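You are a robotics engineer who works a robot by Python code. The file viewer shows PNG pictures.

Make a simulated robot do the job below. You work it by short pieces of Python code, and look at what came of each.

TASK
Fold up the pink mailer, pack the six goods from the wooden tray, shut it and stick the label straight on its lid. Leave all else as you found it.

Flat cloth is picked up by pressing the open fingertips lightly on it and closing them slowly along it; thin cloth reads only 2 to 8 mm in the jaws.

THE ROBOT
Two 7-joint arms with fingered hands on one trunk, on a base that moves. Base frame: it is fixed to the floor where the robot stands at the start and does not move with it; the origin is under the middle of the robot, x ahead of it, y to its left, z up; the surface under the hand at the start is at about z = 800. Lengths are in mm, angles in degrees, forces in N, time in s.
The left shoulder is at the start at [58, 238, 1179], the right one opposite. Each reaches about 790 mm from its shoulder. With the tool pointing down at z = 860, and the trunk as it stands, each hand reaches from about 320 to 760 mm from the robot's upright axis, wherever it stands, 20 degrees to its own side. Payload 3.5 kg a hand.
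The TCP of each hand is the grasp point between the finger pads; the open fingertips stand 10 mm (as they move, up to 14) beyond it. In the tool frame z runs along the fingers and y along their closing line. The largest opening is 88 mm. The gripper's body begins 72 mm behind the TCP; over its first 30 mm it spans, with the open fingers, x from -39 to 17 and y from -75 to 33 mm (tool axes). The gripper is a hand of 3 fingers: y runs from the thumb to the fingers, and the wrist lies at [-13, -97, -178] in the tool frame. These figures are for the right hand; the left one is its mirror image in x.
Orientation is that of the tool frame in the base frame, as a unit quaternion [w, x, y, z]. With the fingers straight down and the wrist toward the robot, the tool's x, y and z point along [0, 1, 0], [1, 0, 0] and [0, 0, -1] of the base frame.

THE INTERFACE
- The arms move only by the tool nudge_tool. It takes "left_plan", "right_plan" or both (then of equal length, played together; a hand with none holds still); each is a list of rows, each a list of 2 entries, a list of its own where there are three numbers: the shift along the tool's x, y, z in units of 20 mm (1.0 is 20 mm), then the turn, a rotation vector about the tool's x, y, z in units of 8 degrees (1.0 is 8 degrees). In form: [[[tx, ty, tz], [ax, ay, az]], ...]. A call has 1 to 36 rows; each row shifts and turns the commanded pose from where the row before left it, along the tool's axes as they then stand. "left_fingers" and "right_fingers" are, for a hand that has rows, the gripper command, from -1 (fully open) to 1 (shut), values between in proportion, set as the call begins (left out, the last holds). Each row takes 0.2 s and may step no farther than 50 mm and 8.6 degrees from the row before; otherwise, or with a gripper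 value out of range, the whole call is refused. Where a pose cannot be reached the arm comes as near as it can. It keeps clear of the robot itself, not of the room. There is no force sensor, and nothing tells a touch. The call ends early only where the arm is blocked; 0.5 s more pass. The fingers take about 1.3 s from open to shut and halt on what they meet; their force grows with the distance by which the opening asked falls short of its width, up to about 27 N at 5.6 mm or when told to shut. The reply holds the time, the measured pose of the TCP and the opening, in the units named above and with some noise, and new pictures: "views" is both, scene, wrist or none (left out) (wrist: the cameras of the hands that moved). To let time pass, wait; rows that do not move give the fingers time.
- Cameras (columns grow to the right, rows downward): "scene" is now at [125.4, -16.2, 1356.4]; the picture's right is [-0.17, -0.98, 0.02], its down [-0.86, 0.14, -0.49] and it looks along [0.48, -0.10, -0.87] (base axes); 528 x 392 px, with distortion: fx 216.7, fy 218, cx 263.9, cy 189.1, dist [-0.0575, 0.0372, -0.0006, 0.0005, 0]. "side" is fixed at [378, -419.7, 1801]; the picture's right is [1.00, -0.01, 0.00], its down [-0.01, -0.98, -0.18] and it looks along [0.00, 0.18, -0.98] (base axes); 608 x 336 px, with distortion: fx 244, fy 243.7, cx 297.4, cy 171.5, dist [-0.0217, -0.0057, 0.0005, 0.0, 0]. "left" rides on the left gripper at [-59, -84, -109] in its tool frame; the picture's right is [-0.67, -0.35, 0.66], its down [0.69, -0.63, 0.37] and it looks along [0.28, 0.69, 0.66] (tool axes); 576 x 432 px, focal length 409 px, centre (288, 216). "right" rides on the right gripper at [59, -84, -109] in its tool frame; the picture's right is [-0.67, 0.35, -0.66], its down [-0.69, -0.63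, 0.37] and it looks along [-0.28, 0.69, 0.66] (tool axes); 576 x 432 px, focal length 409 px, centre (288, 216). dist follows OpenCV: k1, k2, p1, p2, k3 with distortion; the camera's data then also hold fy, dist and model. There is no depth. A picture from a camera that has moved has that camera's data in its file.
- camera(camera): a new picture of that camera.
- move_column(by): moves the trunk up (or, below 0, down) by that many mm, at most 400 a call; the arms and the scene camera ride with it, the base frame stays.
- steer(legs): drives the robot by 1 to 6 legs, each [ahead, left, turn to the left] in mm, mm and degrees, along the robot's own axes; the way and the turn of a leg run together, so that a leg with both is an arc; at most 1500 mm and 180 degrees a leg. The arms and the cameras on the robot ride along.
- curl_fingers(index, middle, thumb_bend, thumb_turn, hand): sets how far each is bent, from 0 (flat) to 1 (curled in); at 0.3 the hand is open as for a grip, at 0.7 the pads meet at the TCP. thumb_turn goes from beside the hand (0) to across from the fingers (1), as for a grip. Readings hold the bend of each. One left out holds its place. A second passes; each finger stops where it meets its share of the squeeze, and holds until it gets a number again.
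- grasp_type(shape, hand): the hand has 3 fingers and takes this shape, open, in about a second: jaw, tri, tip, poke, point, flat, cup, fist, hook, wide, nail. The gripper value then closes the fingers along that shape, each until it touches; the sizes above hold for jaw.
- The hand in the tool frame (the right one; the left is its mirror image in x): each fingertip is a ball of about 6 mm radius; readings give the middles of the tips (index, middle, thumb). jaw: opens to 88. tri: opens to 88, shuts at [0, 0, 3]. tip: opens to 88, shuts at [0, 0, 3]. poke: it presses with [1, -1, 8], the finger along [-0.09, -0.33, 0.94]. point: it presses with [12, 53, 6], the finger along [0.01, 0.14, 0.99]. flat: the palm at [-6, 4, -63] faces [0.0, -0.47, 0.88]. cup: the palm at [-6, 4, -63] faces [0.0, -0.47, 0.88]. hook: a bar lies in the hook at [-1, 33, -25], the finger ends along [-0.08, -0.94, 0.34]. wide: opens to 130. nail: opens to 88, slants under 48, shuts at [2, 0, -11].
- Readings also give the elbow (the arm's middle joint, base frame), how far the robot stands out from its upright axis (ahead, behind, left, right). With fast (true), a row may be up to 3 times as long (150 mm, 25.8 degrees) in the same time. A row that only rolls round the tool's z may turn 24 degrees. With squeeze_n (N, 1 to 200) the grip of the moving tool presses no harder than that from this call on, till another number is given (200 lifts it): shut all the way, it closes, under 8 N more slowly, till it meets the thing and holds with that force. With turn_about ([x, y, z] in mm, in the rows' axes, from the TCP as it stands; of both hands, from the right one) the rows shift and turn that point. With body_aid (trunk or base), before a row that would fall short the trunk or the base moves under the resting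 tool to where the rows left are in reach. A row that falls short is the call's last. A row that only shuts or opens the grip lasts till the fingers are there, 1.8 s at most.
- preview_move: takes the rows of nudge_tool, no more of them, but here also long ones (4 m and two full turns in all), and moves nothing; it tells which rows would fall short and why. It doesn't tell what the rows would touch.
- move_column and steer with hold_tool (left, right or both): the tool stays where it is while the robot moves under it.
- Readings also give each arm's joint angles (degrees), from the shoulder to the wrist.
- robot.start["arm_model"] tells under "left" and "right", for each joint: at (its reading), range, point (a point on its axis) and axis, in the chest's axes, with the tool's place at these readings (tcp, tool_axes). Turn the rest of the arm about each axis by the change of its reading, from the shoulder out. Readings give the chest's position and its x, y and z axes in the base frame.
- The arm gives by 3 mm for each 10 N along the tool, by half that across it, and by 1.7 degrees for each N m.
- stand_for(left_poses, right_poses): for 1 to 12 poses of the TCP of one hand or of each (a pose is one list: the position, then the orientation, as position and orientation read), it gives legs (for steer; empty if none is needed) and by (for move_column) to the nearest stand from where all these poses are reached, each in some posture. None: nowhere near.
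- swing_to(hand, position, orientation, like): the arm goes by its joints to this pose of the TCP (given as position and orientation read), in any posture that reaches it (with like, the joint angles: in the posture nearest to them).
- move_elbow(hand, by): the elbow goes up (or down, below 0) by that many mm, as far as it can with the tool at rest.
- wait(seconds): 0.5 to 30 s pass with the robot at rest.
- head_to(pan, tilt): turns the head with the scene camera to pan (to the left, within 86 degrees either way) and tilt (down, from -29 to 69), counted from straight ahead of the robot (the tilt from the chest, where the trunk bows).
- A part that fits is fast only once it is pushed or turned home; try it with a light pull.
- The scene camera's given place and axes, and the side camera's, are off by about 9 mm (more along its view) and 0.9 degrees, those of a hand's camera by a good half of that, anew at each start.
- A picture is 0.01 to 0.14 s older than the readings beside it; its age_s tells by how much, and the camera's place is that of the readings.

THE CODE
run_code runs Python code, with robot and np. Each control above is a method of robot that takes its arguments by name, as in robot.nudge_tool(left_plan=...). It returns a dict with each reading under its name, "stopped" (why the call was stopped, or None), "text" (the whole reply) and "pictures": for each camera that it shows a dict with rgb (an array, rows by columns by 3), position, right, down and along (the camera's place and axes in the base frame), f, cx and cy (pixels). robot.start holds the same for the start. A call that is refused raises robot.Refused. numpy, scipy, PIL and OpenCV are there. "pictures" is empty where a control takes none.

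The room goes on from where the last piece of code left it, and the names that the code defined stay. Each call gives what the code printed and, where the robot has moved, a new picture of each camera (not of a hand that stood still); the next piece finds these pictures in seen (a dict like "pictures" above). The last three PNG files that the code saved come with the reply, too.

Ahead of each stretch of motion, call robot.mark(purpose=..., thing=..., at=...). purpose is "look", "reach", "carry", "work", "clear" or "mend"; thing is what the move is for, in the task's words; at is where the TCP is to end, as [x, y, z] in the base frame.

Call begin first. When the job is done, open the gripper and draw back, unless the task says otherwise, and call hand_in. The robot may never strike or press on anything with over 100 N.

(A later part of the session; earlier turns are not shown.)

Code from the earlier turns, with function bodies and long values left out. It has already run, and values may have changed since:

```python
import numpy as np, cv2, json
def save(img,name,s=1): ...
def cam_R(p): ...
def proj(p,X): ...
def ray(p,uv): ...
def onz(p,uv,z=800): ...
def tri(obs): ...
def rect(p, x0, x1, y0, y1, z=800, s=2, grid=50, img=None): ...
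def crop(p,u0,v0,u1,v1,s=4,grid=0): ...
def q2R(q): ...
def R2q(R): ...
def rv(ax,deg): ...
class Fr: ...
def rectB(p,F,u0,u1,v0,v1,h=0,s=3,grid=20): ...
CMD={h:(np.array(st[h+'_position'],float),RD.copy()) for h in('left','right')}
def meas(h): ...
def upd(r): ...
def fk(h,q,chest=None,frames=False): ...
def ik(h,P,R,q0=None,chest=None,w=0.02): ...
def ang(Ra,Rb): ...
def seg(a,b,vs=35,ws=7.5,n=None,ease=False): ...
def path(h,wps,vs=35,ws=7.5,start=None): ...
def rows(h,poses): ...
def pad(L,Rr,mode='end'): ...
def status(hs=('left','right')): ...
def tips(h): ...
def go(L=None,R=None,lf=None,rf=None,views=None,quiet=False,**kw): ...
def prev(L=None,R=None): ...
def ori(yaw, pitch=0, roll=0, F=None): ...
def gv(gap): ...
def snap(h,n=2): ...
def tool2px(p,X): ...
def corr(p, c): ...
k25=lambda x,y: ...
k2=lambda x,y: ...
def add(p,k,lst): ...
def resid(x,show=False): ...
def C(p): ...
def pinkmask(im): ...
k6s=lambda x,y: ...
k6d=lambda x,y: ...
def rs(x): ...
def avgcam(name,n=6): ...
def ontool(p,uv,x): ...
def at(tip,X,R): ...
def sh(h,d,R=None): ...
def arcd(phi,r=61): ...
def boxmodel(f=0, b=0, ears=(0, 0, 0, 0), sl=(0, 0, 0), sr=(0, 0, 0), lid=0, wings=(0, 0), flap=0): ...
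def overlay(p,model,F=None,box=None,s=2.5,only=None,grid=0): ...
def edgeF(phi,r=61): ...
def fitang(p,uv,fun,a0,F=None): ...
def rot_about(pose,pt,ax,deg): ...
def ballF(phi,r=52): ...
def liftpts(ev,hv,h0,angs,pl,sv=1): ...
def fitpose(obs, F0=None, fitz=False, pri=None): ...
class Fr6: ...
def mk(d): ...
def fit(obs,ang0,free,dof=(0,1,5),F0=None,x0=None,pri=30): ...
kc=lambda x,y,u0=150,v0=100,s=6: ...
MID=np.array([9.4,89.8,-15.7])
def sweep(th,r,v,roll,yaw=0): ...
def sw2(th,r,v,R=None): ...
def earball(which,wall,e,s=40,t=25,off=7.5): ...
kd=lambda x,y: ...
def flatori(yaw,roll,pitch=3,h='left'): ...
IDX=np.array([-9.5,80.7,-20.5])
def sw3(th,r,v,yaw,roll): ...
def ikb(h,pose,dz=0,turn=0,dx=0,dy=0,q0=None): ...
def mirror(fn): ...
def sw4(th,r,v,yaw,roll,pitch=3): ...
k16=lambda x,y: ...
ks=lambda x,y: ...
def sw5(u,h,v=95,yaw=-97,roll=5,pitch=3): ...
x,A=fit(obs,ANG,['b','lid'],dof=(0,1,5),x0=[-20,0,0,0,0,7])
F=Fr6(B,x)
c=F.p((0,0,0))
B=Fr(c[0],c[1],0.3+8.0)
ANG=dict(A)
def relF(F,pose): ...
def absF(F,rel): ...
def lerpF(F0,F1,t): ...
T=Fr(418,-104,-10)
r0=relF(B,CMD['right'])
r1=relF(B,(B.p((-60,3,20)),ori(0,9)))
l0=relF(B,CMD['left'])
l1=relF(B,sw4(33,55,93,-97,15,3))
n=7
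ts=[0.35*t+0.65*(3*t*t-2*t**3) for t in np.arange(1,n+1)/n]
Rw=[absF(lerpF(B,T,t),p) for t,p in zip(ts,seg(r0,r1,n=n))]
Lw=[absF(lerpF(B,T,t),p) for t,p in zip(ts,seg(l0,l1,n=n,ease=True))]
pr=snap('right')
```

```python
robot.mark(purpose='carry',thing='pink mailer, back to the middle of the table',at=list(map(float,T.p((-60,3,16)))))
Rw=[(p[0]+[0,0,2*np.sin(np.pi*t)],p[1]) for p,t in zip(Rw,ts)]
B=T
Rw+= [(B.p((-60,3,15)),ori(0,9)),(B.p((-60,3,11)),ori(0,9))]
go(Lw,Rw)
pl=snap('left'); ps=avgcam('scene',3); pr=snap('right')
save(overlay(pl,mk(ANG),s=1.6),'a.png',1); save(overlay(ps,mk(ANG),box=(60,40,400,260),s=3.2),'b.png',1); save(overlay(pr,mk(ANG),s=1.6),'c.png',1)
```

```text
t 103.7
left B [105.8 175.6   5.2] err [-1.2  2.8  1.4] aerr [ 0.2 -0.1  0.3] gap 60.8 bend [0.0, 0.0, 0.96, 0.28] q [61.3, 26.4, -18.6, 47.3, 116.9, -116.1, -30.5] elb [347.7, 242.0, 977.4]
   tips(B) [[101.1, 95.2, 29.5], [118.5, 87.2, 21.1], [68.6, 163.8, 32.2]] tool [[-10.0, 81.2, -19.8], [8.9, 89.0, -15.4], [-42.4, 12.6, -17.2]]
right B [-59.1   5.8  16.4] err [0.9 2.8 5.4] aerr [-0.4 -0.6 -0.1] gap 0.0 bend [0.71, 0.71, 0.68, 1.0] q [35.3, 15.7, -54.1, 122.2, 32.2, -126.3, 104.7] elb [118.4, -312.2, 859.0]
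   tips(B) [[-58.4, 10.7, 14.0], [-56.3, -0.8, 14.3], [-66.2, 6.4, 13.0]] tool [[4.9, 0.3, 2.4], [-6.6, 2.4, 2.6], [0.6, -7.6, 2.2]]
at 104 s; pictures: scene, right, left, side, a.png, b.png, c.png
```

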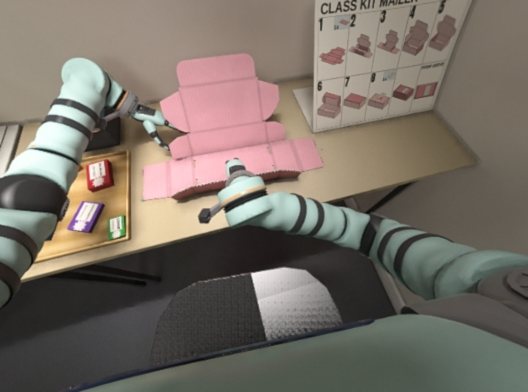

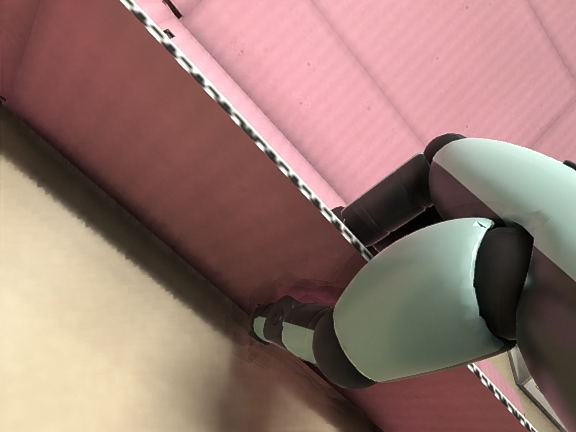

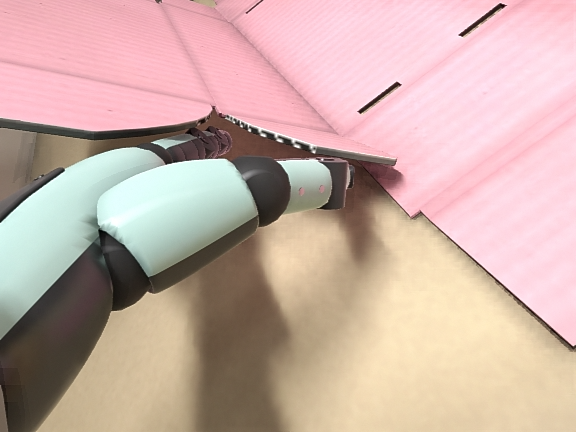

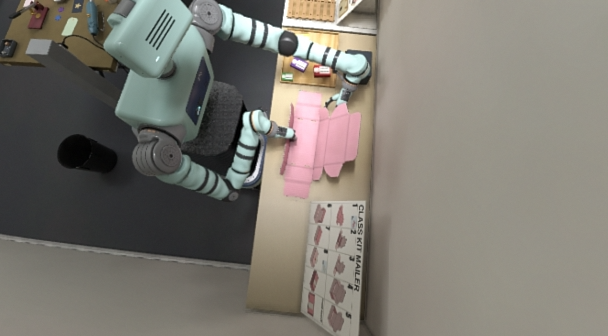

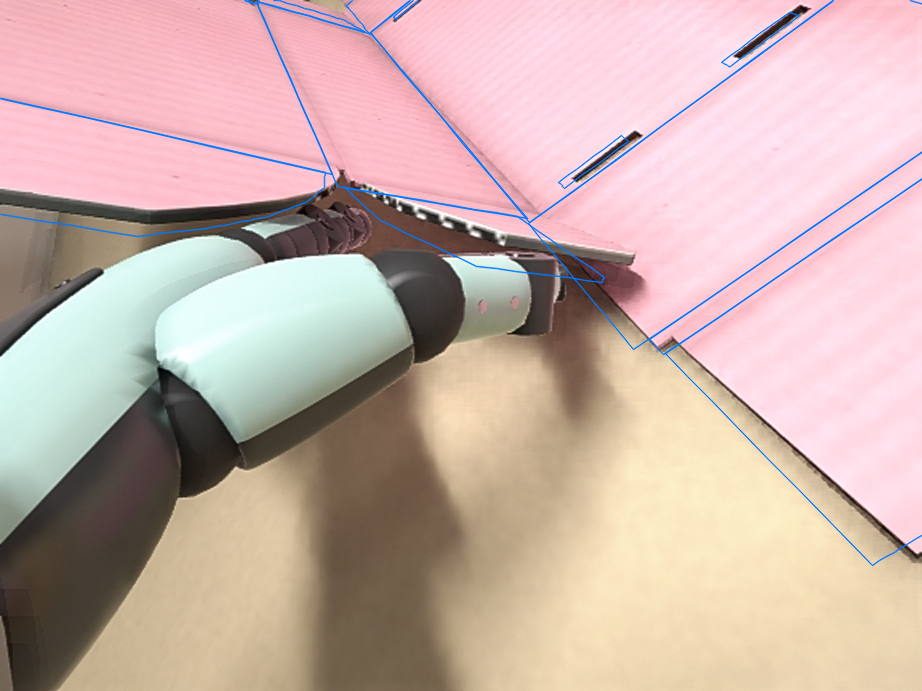

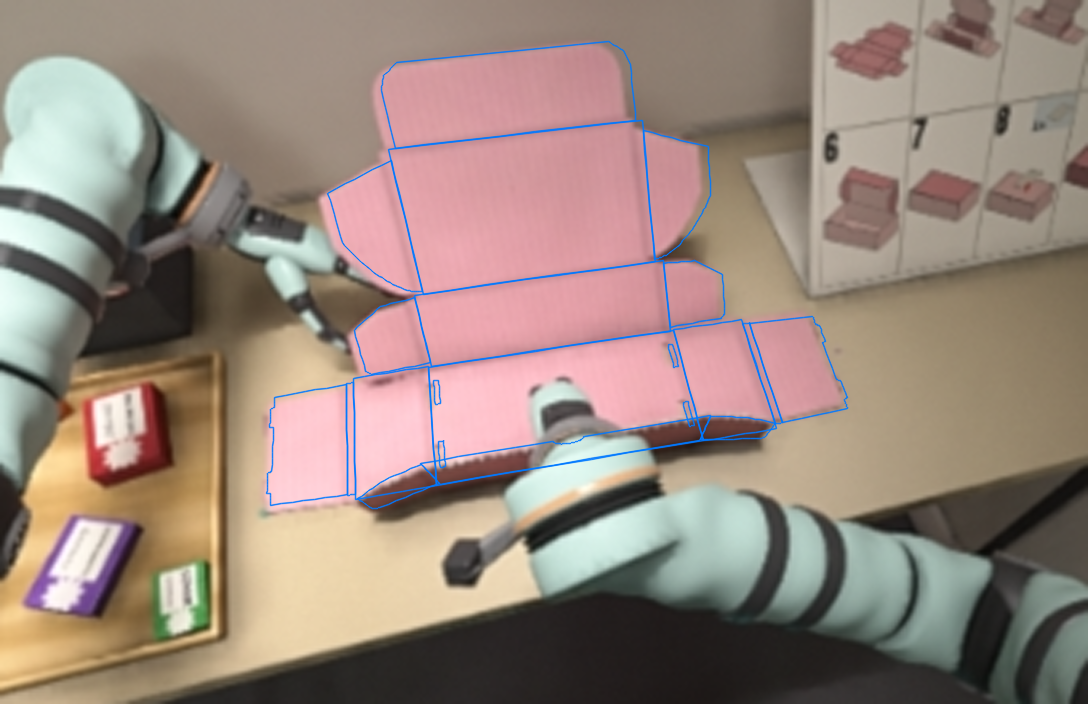

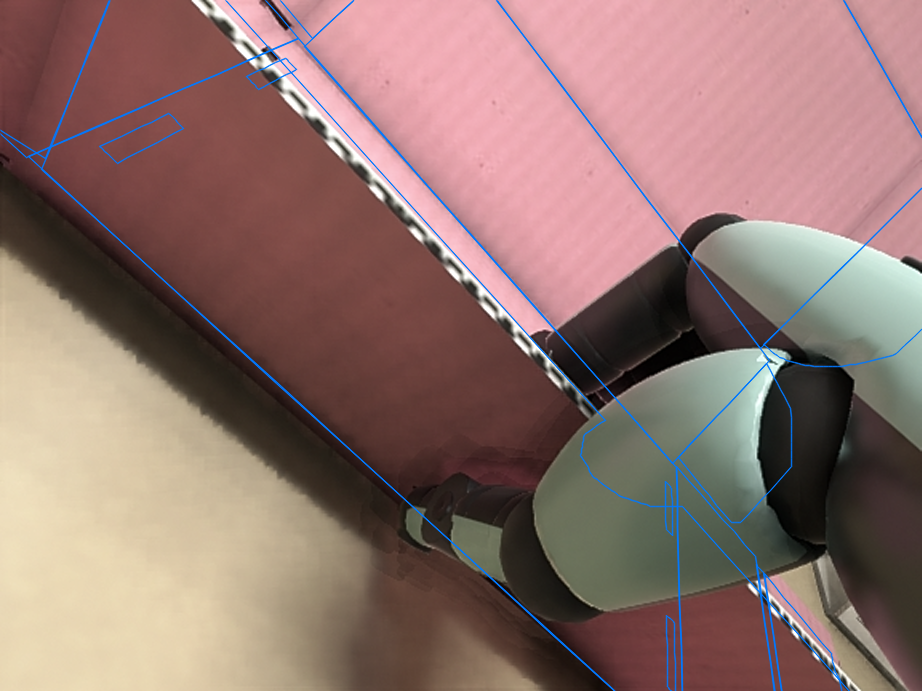

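```python
c=B.p((-2,3,0)); B=Fr(c[0],c[1],-9.4); ANG.update(f=74,b=52,lid=1)
robot.mark(purpose='work',thing='back wall of the pink mailer (fold)',at=list(map(float,sw4(136,49,92,-97,8)[0])))
Lw=[]
for th in np.r_[np.linspace(42,128,10),134,137]:
    k=(th-42)/95; P,R_=sw4(th,np.interp(th,[42,90,137],[54,52,48]),90,-97,15-7*k,3); Lw.append((P+B.R@np.array([0.5,0,-1.0]),R_))
SW=Lw
Rw=[sh('right',(0,0,-2)),sh('right',(0,0,-4))]
go(Lw,Rw)
pl=snap('left'); ps=avgcam('scene',3); pr=snap('right')
A=dict(ANG); A['b']=130
save(overlay(pl,mk(A),s=1.6),'a.png',1); save(overlay(ps,mk(A),box=(60,40,400,260),s=3.2),'b.png',1); save(overlay(pr,mk(A),s=1.6),'c.png',1)
```

```text
t 106.5
left B [ 34.3 172.   11.9] err [1.1 3.  6.6] aerr [-1.8  1.1  2.8] gap 69.8 bend [0.0, 0.01, 0.96, 0.28] q [42.6, 32.2, -15.6, 82.9, 117.1, -113.0, -19.4] elb [293.8, 307.7, 922.6]
   tips(B) [[35.5, 88.5, 47.9], [46.1, 85.0, 32.6], [-6.0, 161.1, 34.2]] tool [[-2.4, 86.1, -29.1], [10.3, 88.3, -15.3], [-42.9, 13.0, -15.3]]
right B [-56.9   2.4  16.4] err [1.1 1.8 9.4] aerr [-0.3 -0.5  0. ] gap 0.0 bend [0.71, 0.72, 0.68, 1.0] q [35.1, 15.7, -53.8, 122.6, 32.5, -126.5, 104.5] elb [118.2, -313.0, 860.0]
   tips(B) [[-55.9, 7.6, 12.7], [-56.4, -6.4, 14.8], [-65.3, 1.1, 12.6]] tool [[5.2, 0.3, 3.8], [-8.8, 0.3, 1.7], [-1.4, -8.9, 2.4]]
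at 107 s; pictures: scene, left, side, a.png, b.png, c.png
```

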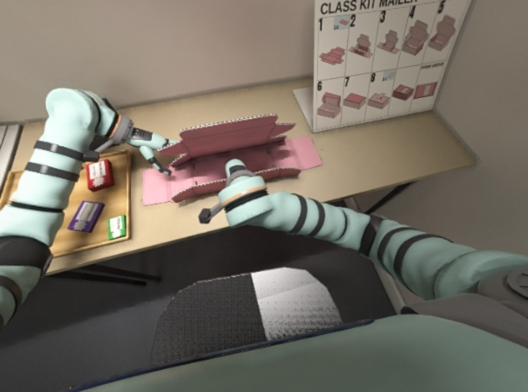

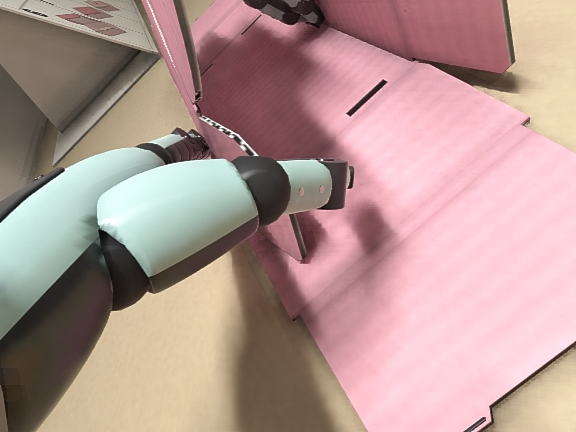

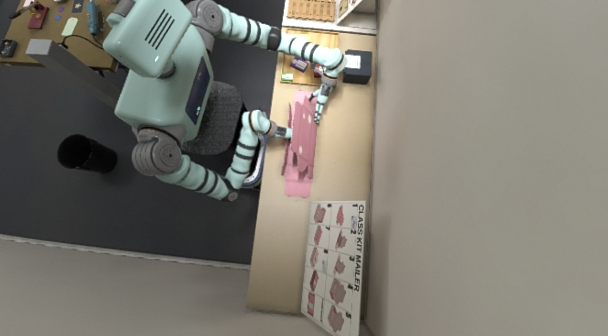

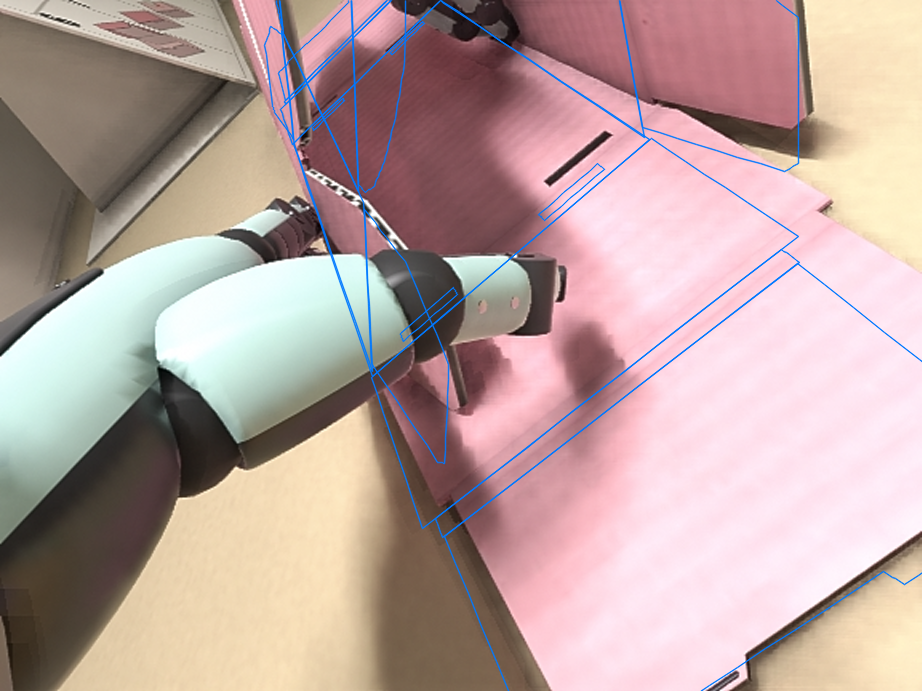

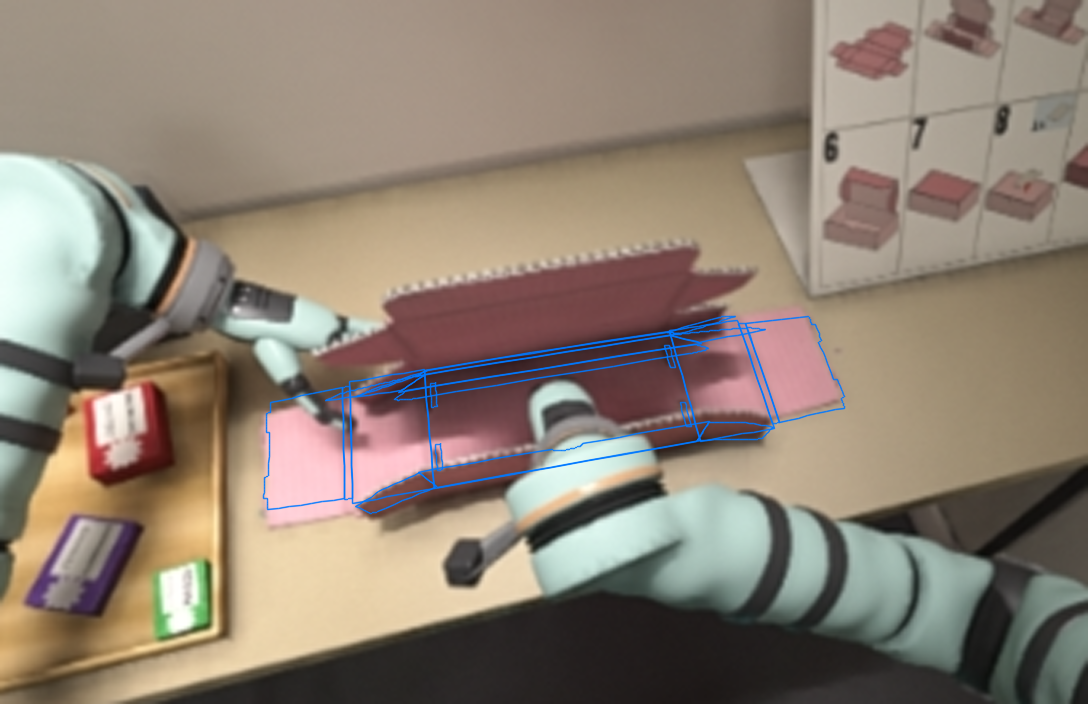

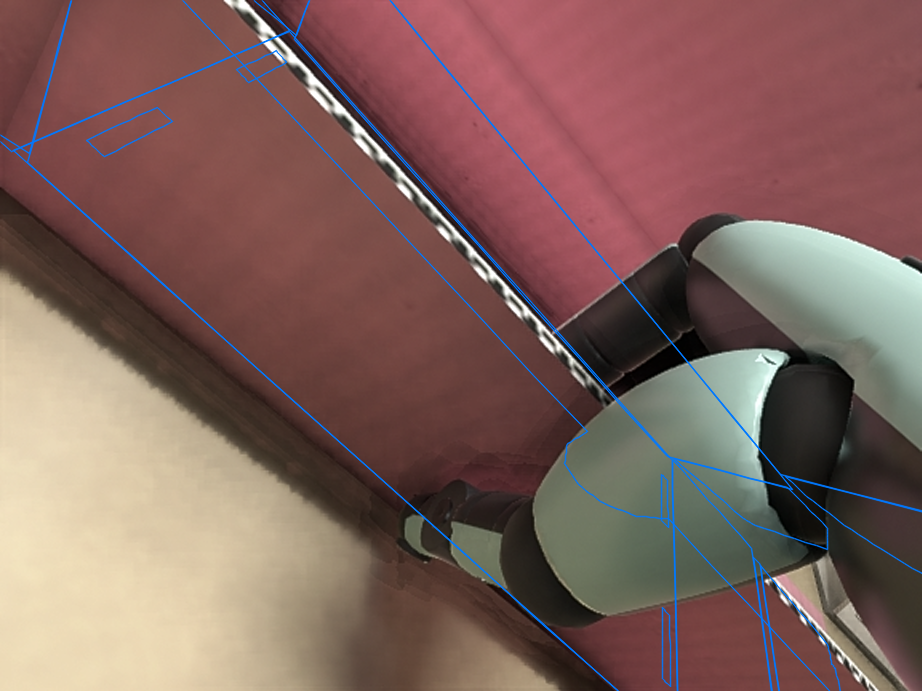

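```python
obs=[(pl,k16(548,183),'slot-11',(0,3)),(pl,k16(608,133),'slot-11',(1,2)),(pl,k16(831,203),'outerL',2),(pl,k16(443,503),'outerL',1),(pl,k16(749,657),'innerL',5),
(ps,ks(400,292),'flap',3),(ps,ks(683,241),'flap',4),(ps,ks(269,526),'innerL',10),(ps,ks(805,308),'innerR',1),(ps,ks(838,400),'innerR',10),(pl,k16(305,170),'back',1),(pl,k16(463,408),'eBL',2)]
obs.pop(4)
A=dict(ANG); A.update(b=115)
x,A=fit(obs,A,['b','lid','eBL'],dof=(0,1,2,3,4,5))
F=Fr6(B,x)
save(overlay(pl,mk(A),F,s=1.6),'a.png',1); save(overlay(ps,mk(A),F,box=(60,40,400,260),s=3.2),'b.png',1); save(overlay(pr,mk(A),F,s=1.6),'c.png',1)
for uv in [(-56.5,107),(56.5,107),(56.5,-107),(-56.5,-107)]: print(uv,B.inv(F.p((uv[0],uv[1],0))).round(1))
```

```text
pose [-3.6 -0.4  4.1  0.7 -3.6  2.8] {'b': 110.9, 'lid': 2.2, 'eBL': 15.0} res [2.  2.1 4.2 2.8 0.3 0.5 0.6 1.  2.4 0.2 0.9]
(-56.5, 107) [-65.3 103.7   1.8]
(56.5, 107) [ 47.4 109.2   8.9]
(56.5, -107) [  58.  -104.5    6.4]
(-56.5, -107) [ -54.6 -110.    -0.7]
at 107 s; pictures: a.png, b.png, c.png
```

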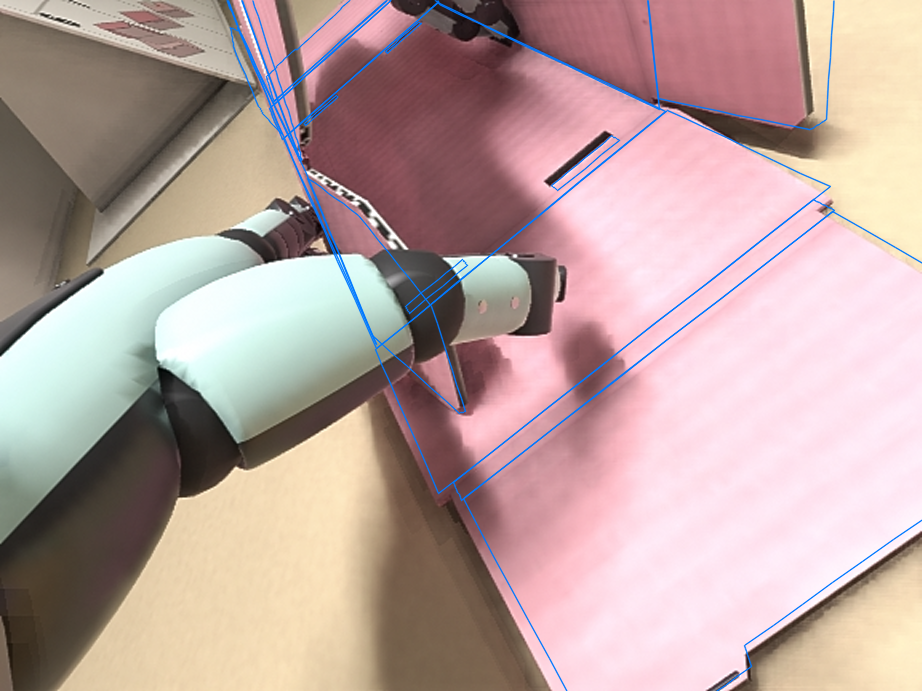

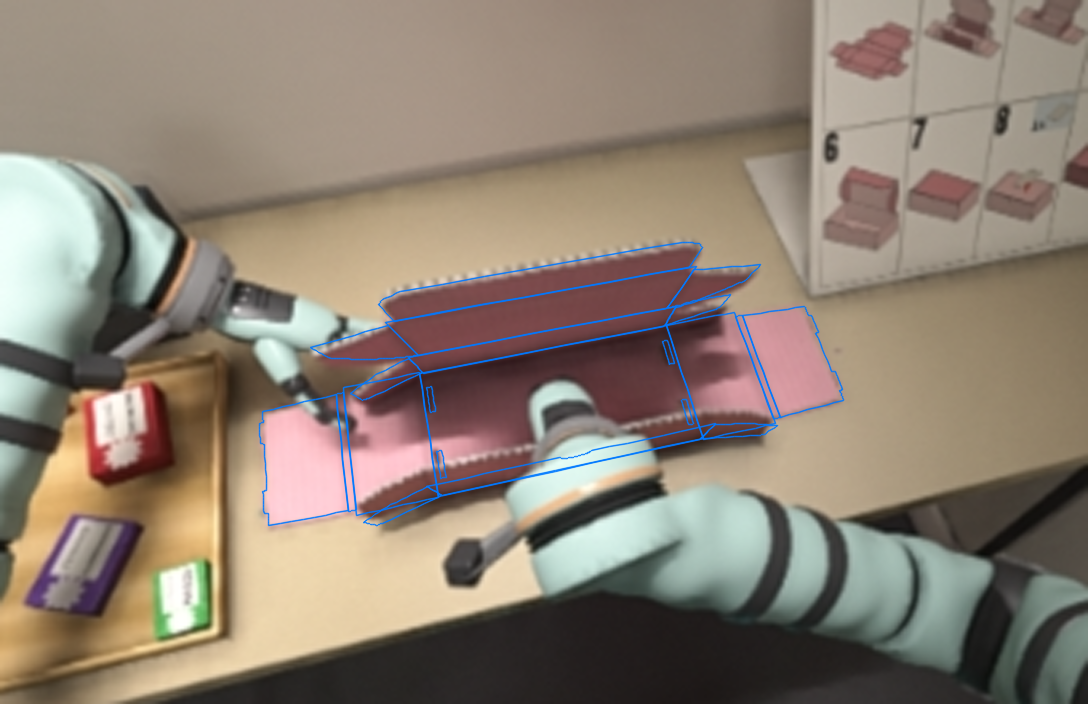

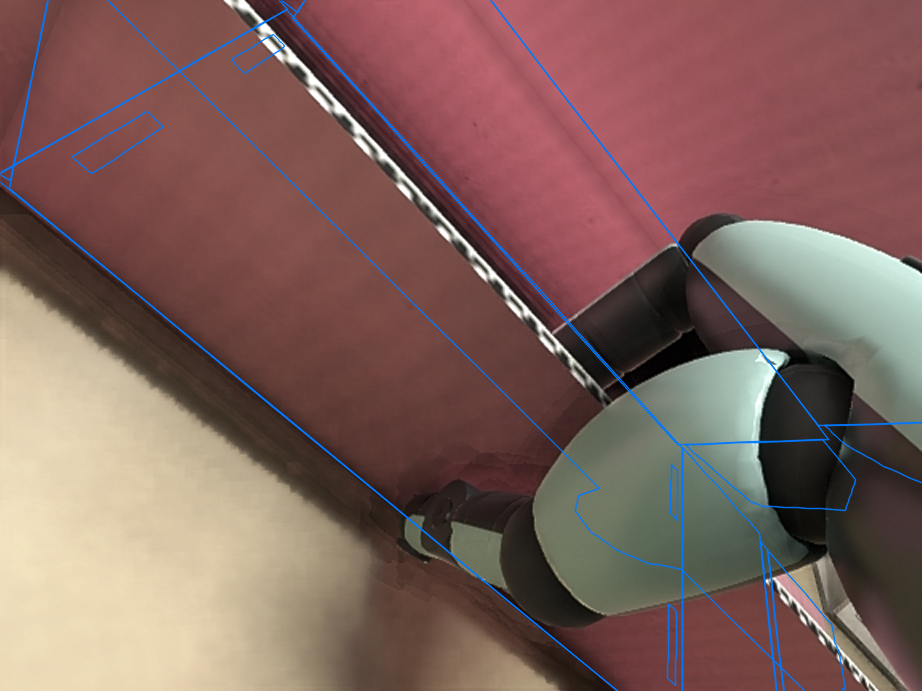

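```python
def sw6(th,r,v,yaw,roll,u0=50,pitch=3):
    t=np.radians(th); return at(IDX,(u0+r*np.cos(t)+1,v-2.5,r*np.sin(t)-0.5),flatori(yaw,roll,pitch))
THT=np.array([-42.9,13,-16])
wp=[sw6(112,45,90,-97,6),sw6(98,46,84,-97,4),sw6(86,46,77,-97,2),sw6(84,46,73,-104,-1),sw6(84,46,71,-111,-4),sw6(86,46,70,-117,-5)]
for p in wp: print(B.inv(p[0]+p[1]@np.array(IDX)).round(0),B.inv(p[0]+p[1]@np.array(MID)).round(0),B.inv(p[0]+p[1]@THT).round(0),B.inv(p[0]+p[1]@np.array([13,-97,-178])).round(0))
Lw=path('left',wp,vs=15); print(len(Lw))
r=prev(L=Lw)
```

```text
[34. 88. 41.] [52. 77. 35.] [  5. 157.  37.] [ 85. 270. 187.]
[45. 82. 45.] [62. 70. 40.] [ 17. 152.  39.] [ 93. 263. 191.]
[54. 74. 45.] [72. 63. 40.] [ 28. 145.  38.] [101. 256. 193.]
[56. 71. 45.] [72. 57. 41.] [ 40. 144.  37.] [122. 245. 194.]
[56. 68. 45.] [70. 53. 42.] [ 52. 143.  35.] [139. 235. 195.]
[54. 68. 45.] [66. 50. 43.] [ 58. 142.  35.] [154. 224. 195.]
9
every row is in reach
left fingertips at the last pose, as now bent (base frame): [[485.0, -47.0, 853.0], [492.0, -56.0, 843.0], [497.0, 33.0, 837.0]]
at 107 s; pictures: scene, side
```

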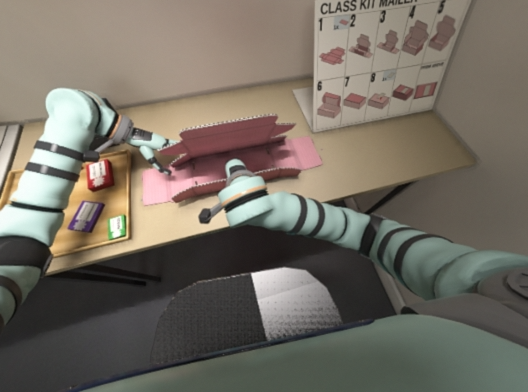

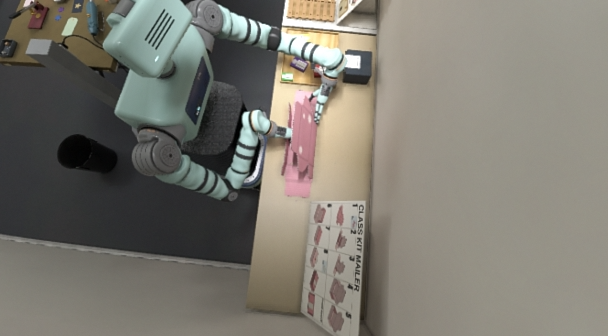

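```python
wp=[sw6(112,45,90,-96,7),sw6(98,46,84,-95,6),sw6(86,46,77,-96,4),sw6(84,46,73,-102,0),sw6(85,46,71,-108,-3)]
for p in wp: print(B.inv(p[0]+p[1]@np.array(IDX)).round(0),B.inv(p[0]+p[1]@np.array(MID)).round(0),B.inv(p[0]+p[1]@THT).round(0))
Lw=path('left',wp,vs=15); print(len(Lw))
robot.mark(purpose='mend',thing='back-left ear of the pink mailer (jams the back wall): hold it flat with the thumb',at=list(map(float,Lw[-1][0])))
go(Lw)
pl=snap('left'); ps=avgcam('scene',3); status(['right'])
A=dict(ANG); A.update(b=88,eBL=0,f=82); F=Fr6(B,[-3,0,0,0,0,2])
save(overlay(pl,mk(A),F,s=1.6),'a.png',1); save(overlay(ps,mk(A),F,box=(60,40,400,260),s=3.2),'b.png',1)
```

```text
[34. 88. 41.] [52. 77. 35.] [  4. 157.  37.]
[45. 82. 45.] [63. 71. 39.] [ 14. 150.  40.]
[54. 74. 45.] [72. 64. 40.] [ 26. 144.  40.]
[56. 70. 45.] [72. 57. 41.] [ 37. 143.  37.]
[55. 68. 45.] [70. 53. 42.] [ 46. 143.  36.]
8
t 108.7
left B [ 91.  143.5  24.9] err [-0.3  3.4  3.8] aerr [-0.5  0.2  0.5] gap 69.3 bend [0.0, 0.0, 0.89, 0.27] q [55.4, 26.1, -17.0, 65.7, 116.6, -118.4, -40.5] elb [332.4, 252.0, 953.2]
   tips(B) [[53.8, 66.7, 58.7], [69.5, 57.9, 46.6], [44.4, 149.4, 40.9]] tool [[-8.9, 86.6, -29.1], [8.2, 89.1, -16.0], [-45.3, 10.5, -17.5]]
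right B [-57.8   3.1  14. ] err [0.2 2.5 7. ] aerr [-0.3 -0.3  0. ] gap 0.0 bend [0.71, 0.72, 0.67, 1.0] q [35.1, 15.8, -54.1, 122.2, 32.3, -126.0, 104.6] elb [115.9, -312.9, 858.9]
   tips(B) [[-58.7, 8.9, 11.9], [-57.3, -5.7, 12.4], [-66.2, 1.8, 10.2]] tool [[5.8, -1.2, 1.9], [-8.8, 0.3, 1.7], [-1.4, -8.9, 2.4]]
at 109 s; pictures: scene, left, side, a.png, b.png
```

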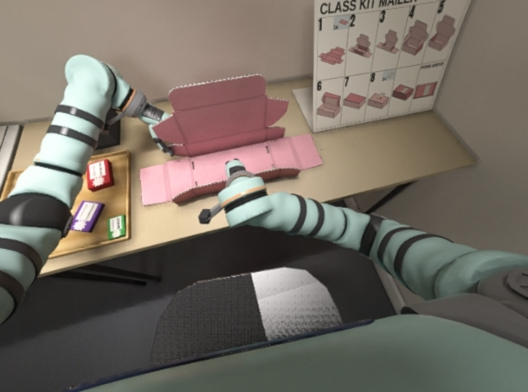

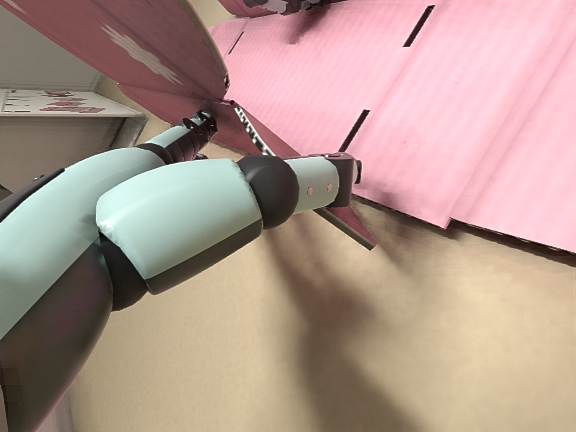

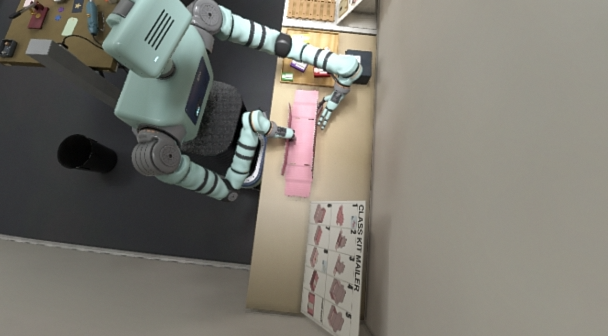

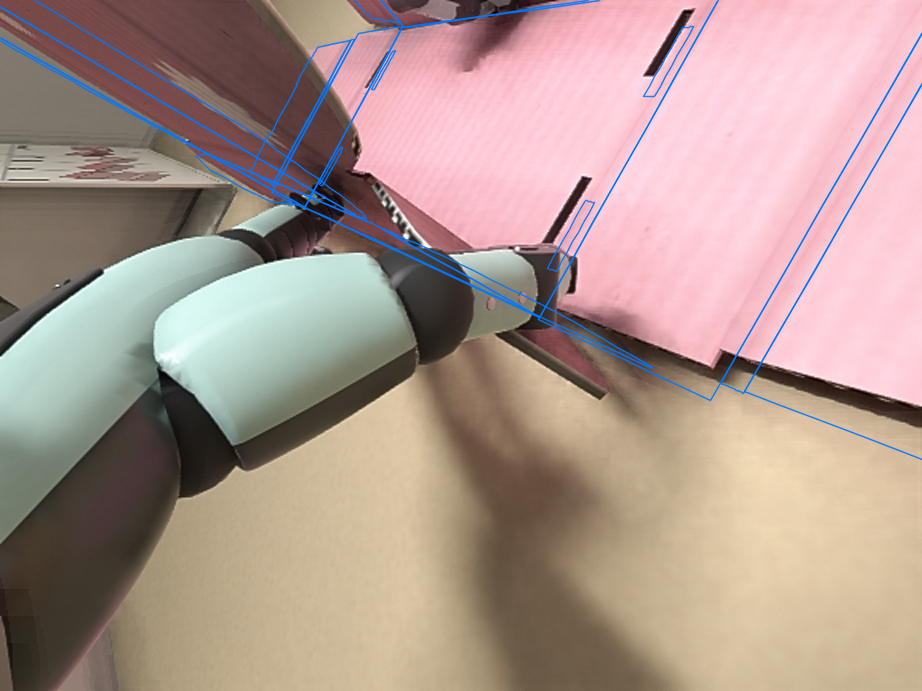

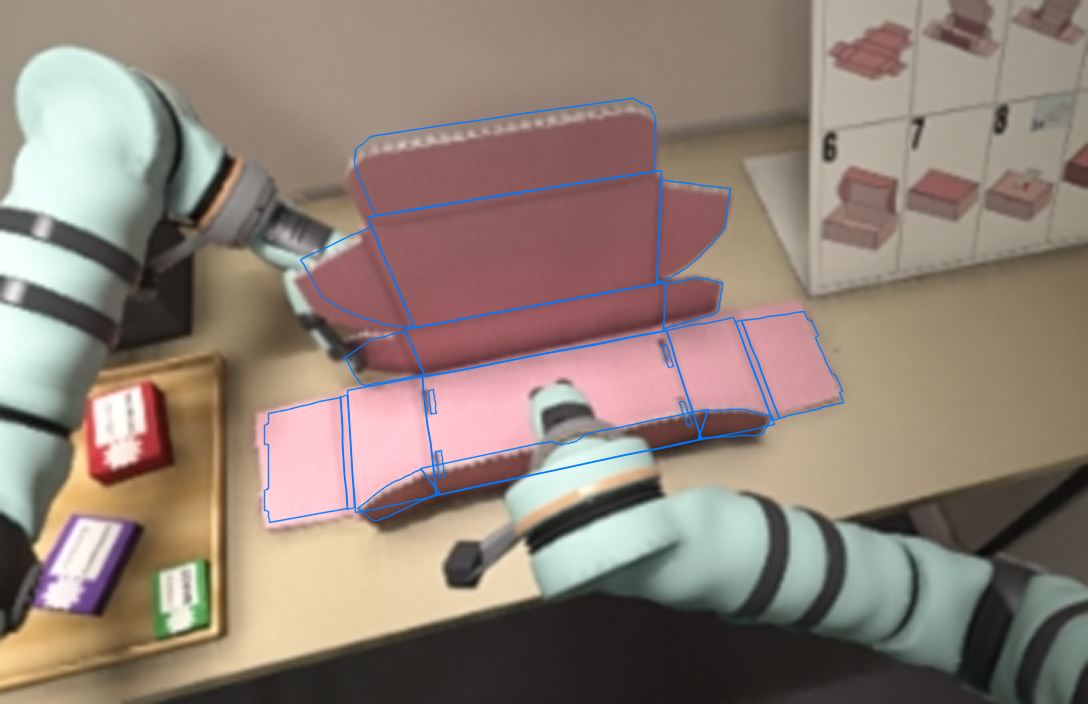

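```python
Lw=[sw6(th,np.interp(th,[90,140],[45,43]),71,-108,np.interp(th,[90,140],[-3,2]),u0=49) for th in [95,105,115,124,132,138,141]]
SW=Lw
robot.mark(purpose='work',thing='back wall of the pink mailer (fold)',at=list(map(float,Lw[-1][0])))
go(Lw)
pl=snap('left'); ps=avgcam('scene',3); pr=snap('right'); status(['right'])
A.update(b=130,eBL=0,f=82); F=Fr6(B,[-4,0,0,0,0,2.5])
save(overlay(pl,mk(A),F,s=1.6),'a.png',1); save(overlay(ps,mk(A),F,box=(60,40,400,260),s=3.2),'b.png',1); save(overlay(pr,mk(A),F,s=1.6),'c.png',1)
```

```text
t 110.7
left B [ 45.1 142.5   8.2] err [-3.3  0.6  6.6] aerr [-1.   0.5  1.2] gap 59.9 bend [0.0, 0.0, 0.87, 0.31] q [48.2, 27.5, -18.2, 76.1, 118.0, -118.2, -31.5] elb [307.5, 272.0, 930.4]
   tips(B) [[12.0, 66.4, 41.9], [29.7, 54.2, 30.3], [-1.8, 139.2, 37.1]] tool [[-12.0, 84.4, -27.3], [8.8, 90.5, -16.0], [-45.2, 18.0, -26.1]]
right B [-57.6   3.1  13.9] err [0.4 2.5 6.9] aerr [-0.3 -0.3  0. ] gap 0.0 bend [0.71, 0.72, 0.67, 1.0] q [35.2, 15.8, -54.1, 122.1, 32.2, -125.9, 104.6] elb [115.9, -312.9, 858.9]
   tips(B) [[-58.5, 8.9, 11.8], [-56.3, -3.7, 12.4], [-66.0, 1.8, 10.1]] tool [[5.8, -1.2, 1.9], [-6.8, 1.1, 1.7], [-1.4, -8.9, 2.4]]
at 111 s; pictures: scene, left, side, a.png, b.png, c.png
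```

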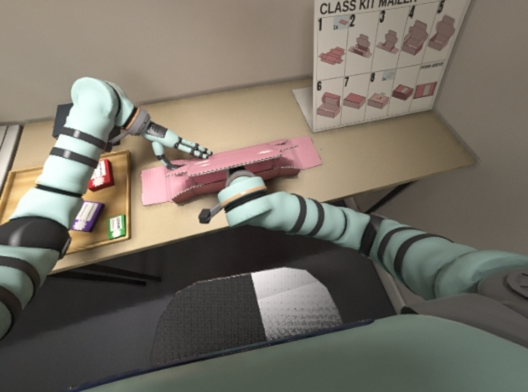

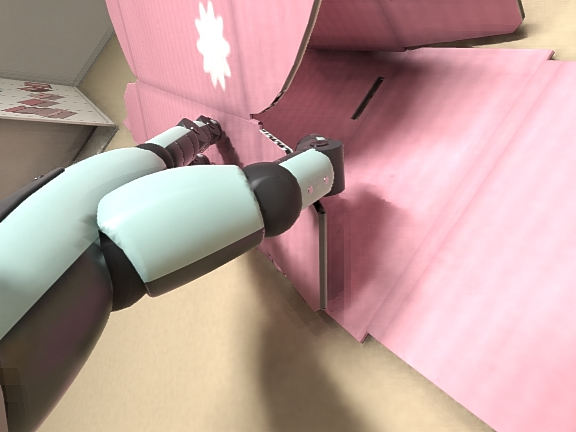

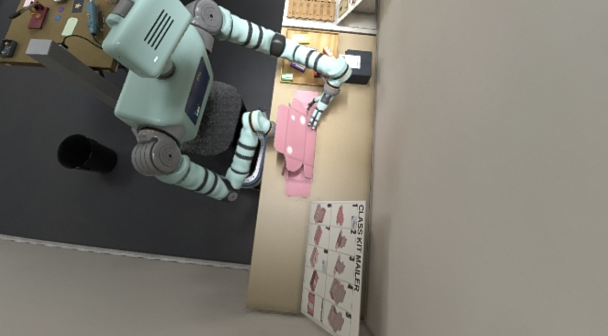

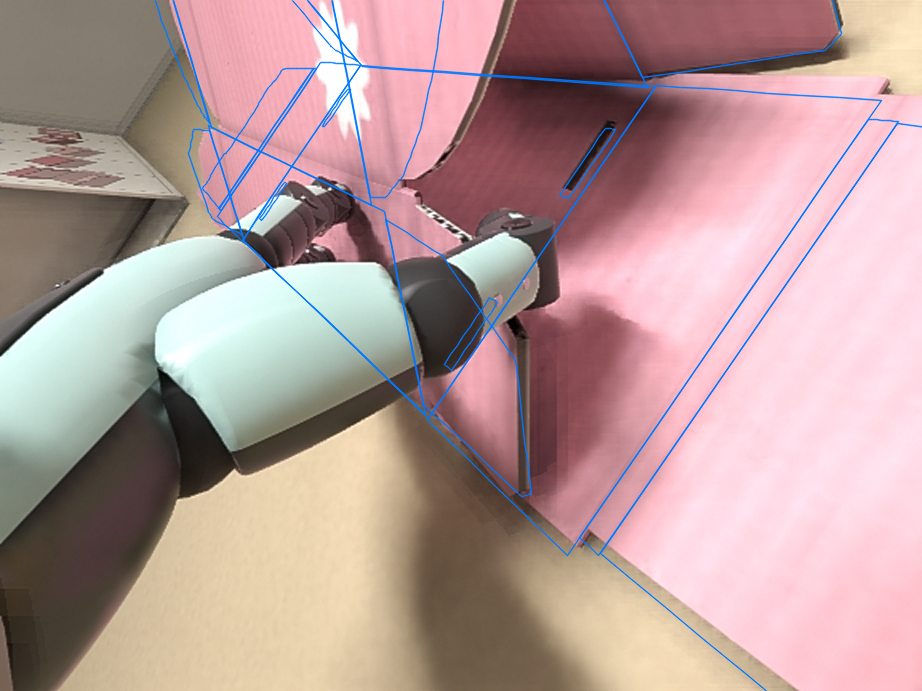

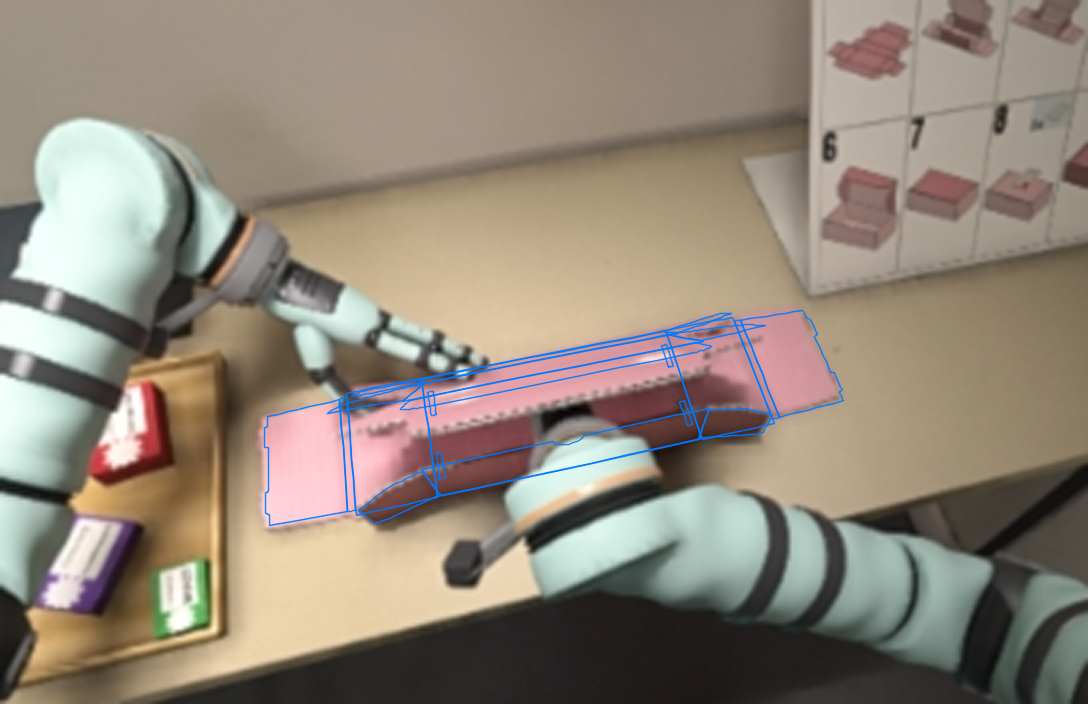

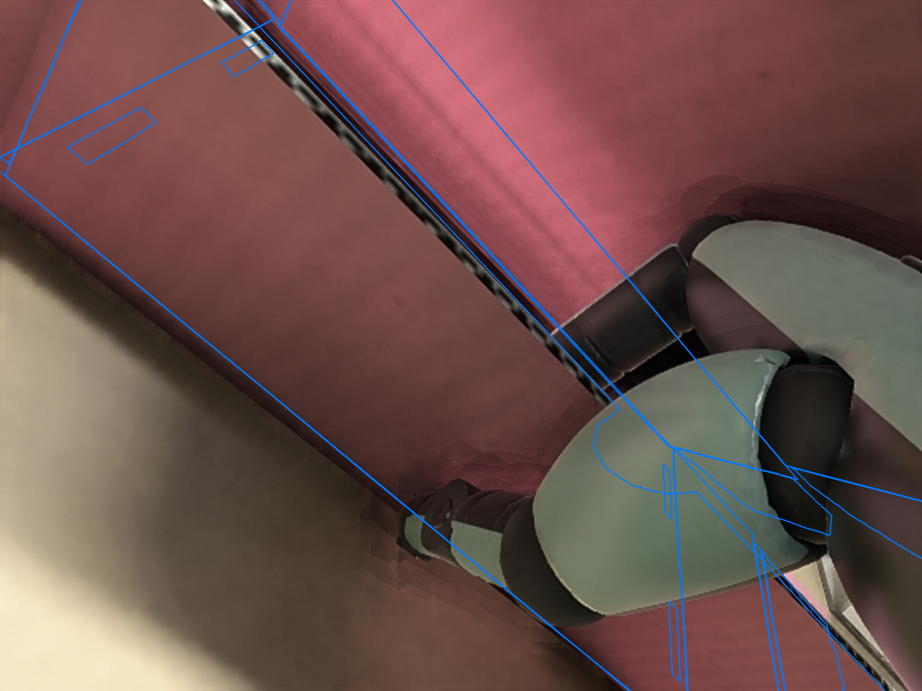

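```python
p1=sw6(146,42,71,-108,2,u0=49)
Lw=[p1]*6+[sw6(th,r_,v,yaw,roll,u0=u0) for th,r_,v,yaw,roll,u0 in [(138,43,73,-106,3,49),(126,44,77,-103,5,49),(113,45,83,-99,7,49),(101,46,89,-97,9,49),(91,46,94,-96,10,50),(83,46,97,-96,11,50),(76,46,98,-96,12,50),(70,46,99,-96,12,50),(64,46,100,-96,12,51),(58,46,101,-96,12,51),(52,46,103,-96,12,51)]]
go(Lw)
pl=snap('left'); ps=avgcam('scene',3); pr=snap('right'); status(['right'])
A.update(b=78,eBL=0,f=82); F=Fr6(B,[-3,0,0,0,0,2])
save(overlay(pl,mk(A),F,s=1.6),'a.png',1); save(overlay(ps,mk(A),F,box=(60,40,400,260),s=3.2),'b.png',1); save(overlay(pr,mk(A),F,s=1.6),'c.png',1)
```

```text
t 115.9
left B [ 85.6 182.9  13. ] err [-0.7  2.8  2.6] aerr [-0.3  0.2  0.2] gap 55.7 bend [0.0, 0.0, 0.94, 0.3] q [53.9, 30.4, -17.6, 62.5, 118.6, -115.7, -25.3] elb [333.4, 274.6, 958.4]
   tips(B) [[80.1, 103.3, 39.9], [97.1, 93.2, 31.4], [47.3, 166.3, 43.2]] tool [[-9.7, 80.9, -21.6], [8.8, 90.5, -16.0], [-43.2, 18.2, -21.5]]
right B [-58.5   2.9  14.4] err [-0.5  2.3  7.4] aerr [-0.4 -0.4  0. ] gap 0.0 bend [0.71, 0.72, 0.67, 1.0] q [35.2, 15.8, -54.1, 122.1, 32.2, -126.0, 104.6] elb [115.9, -312.9, 858.9]
   tips(B) [[-59.3, 8.7, 12.3], [-57.2, -3.9, 13.0], [-66.9, 1.5, 10.6]] tool [[5.8, -1.2, 1.9], [-6.8, 1.1, 1.7], [-1.4, -8.9, 2.4]]
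at 116 s; pictures: scene, left, side, a.png, b.png, c.png
```

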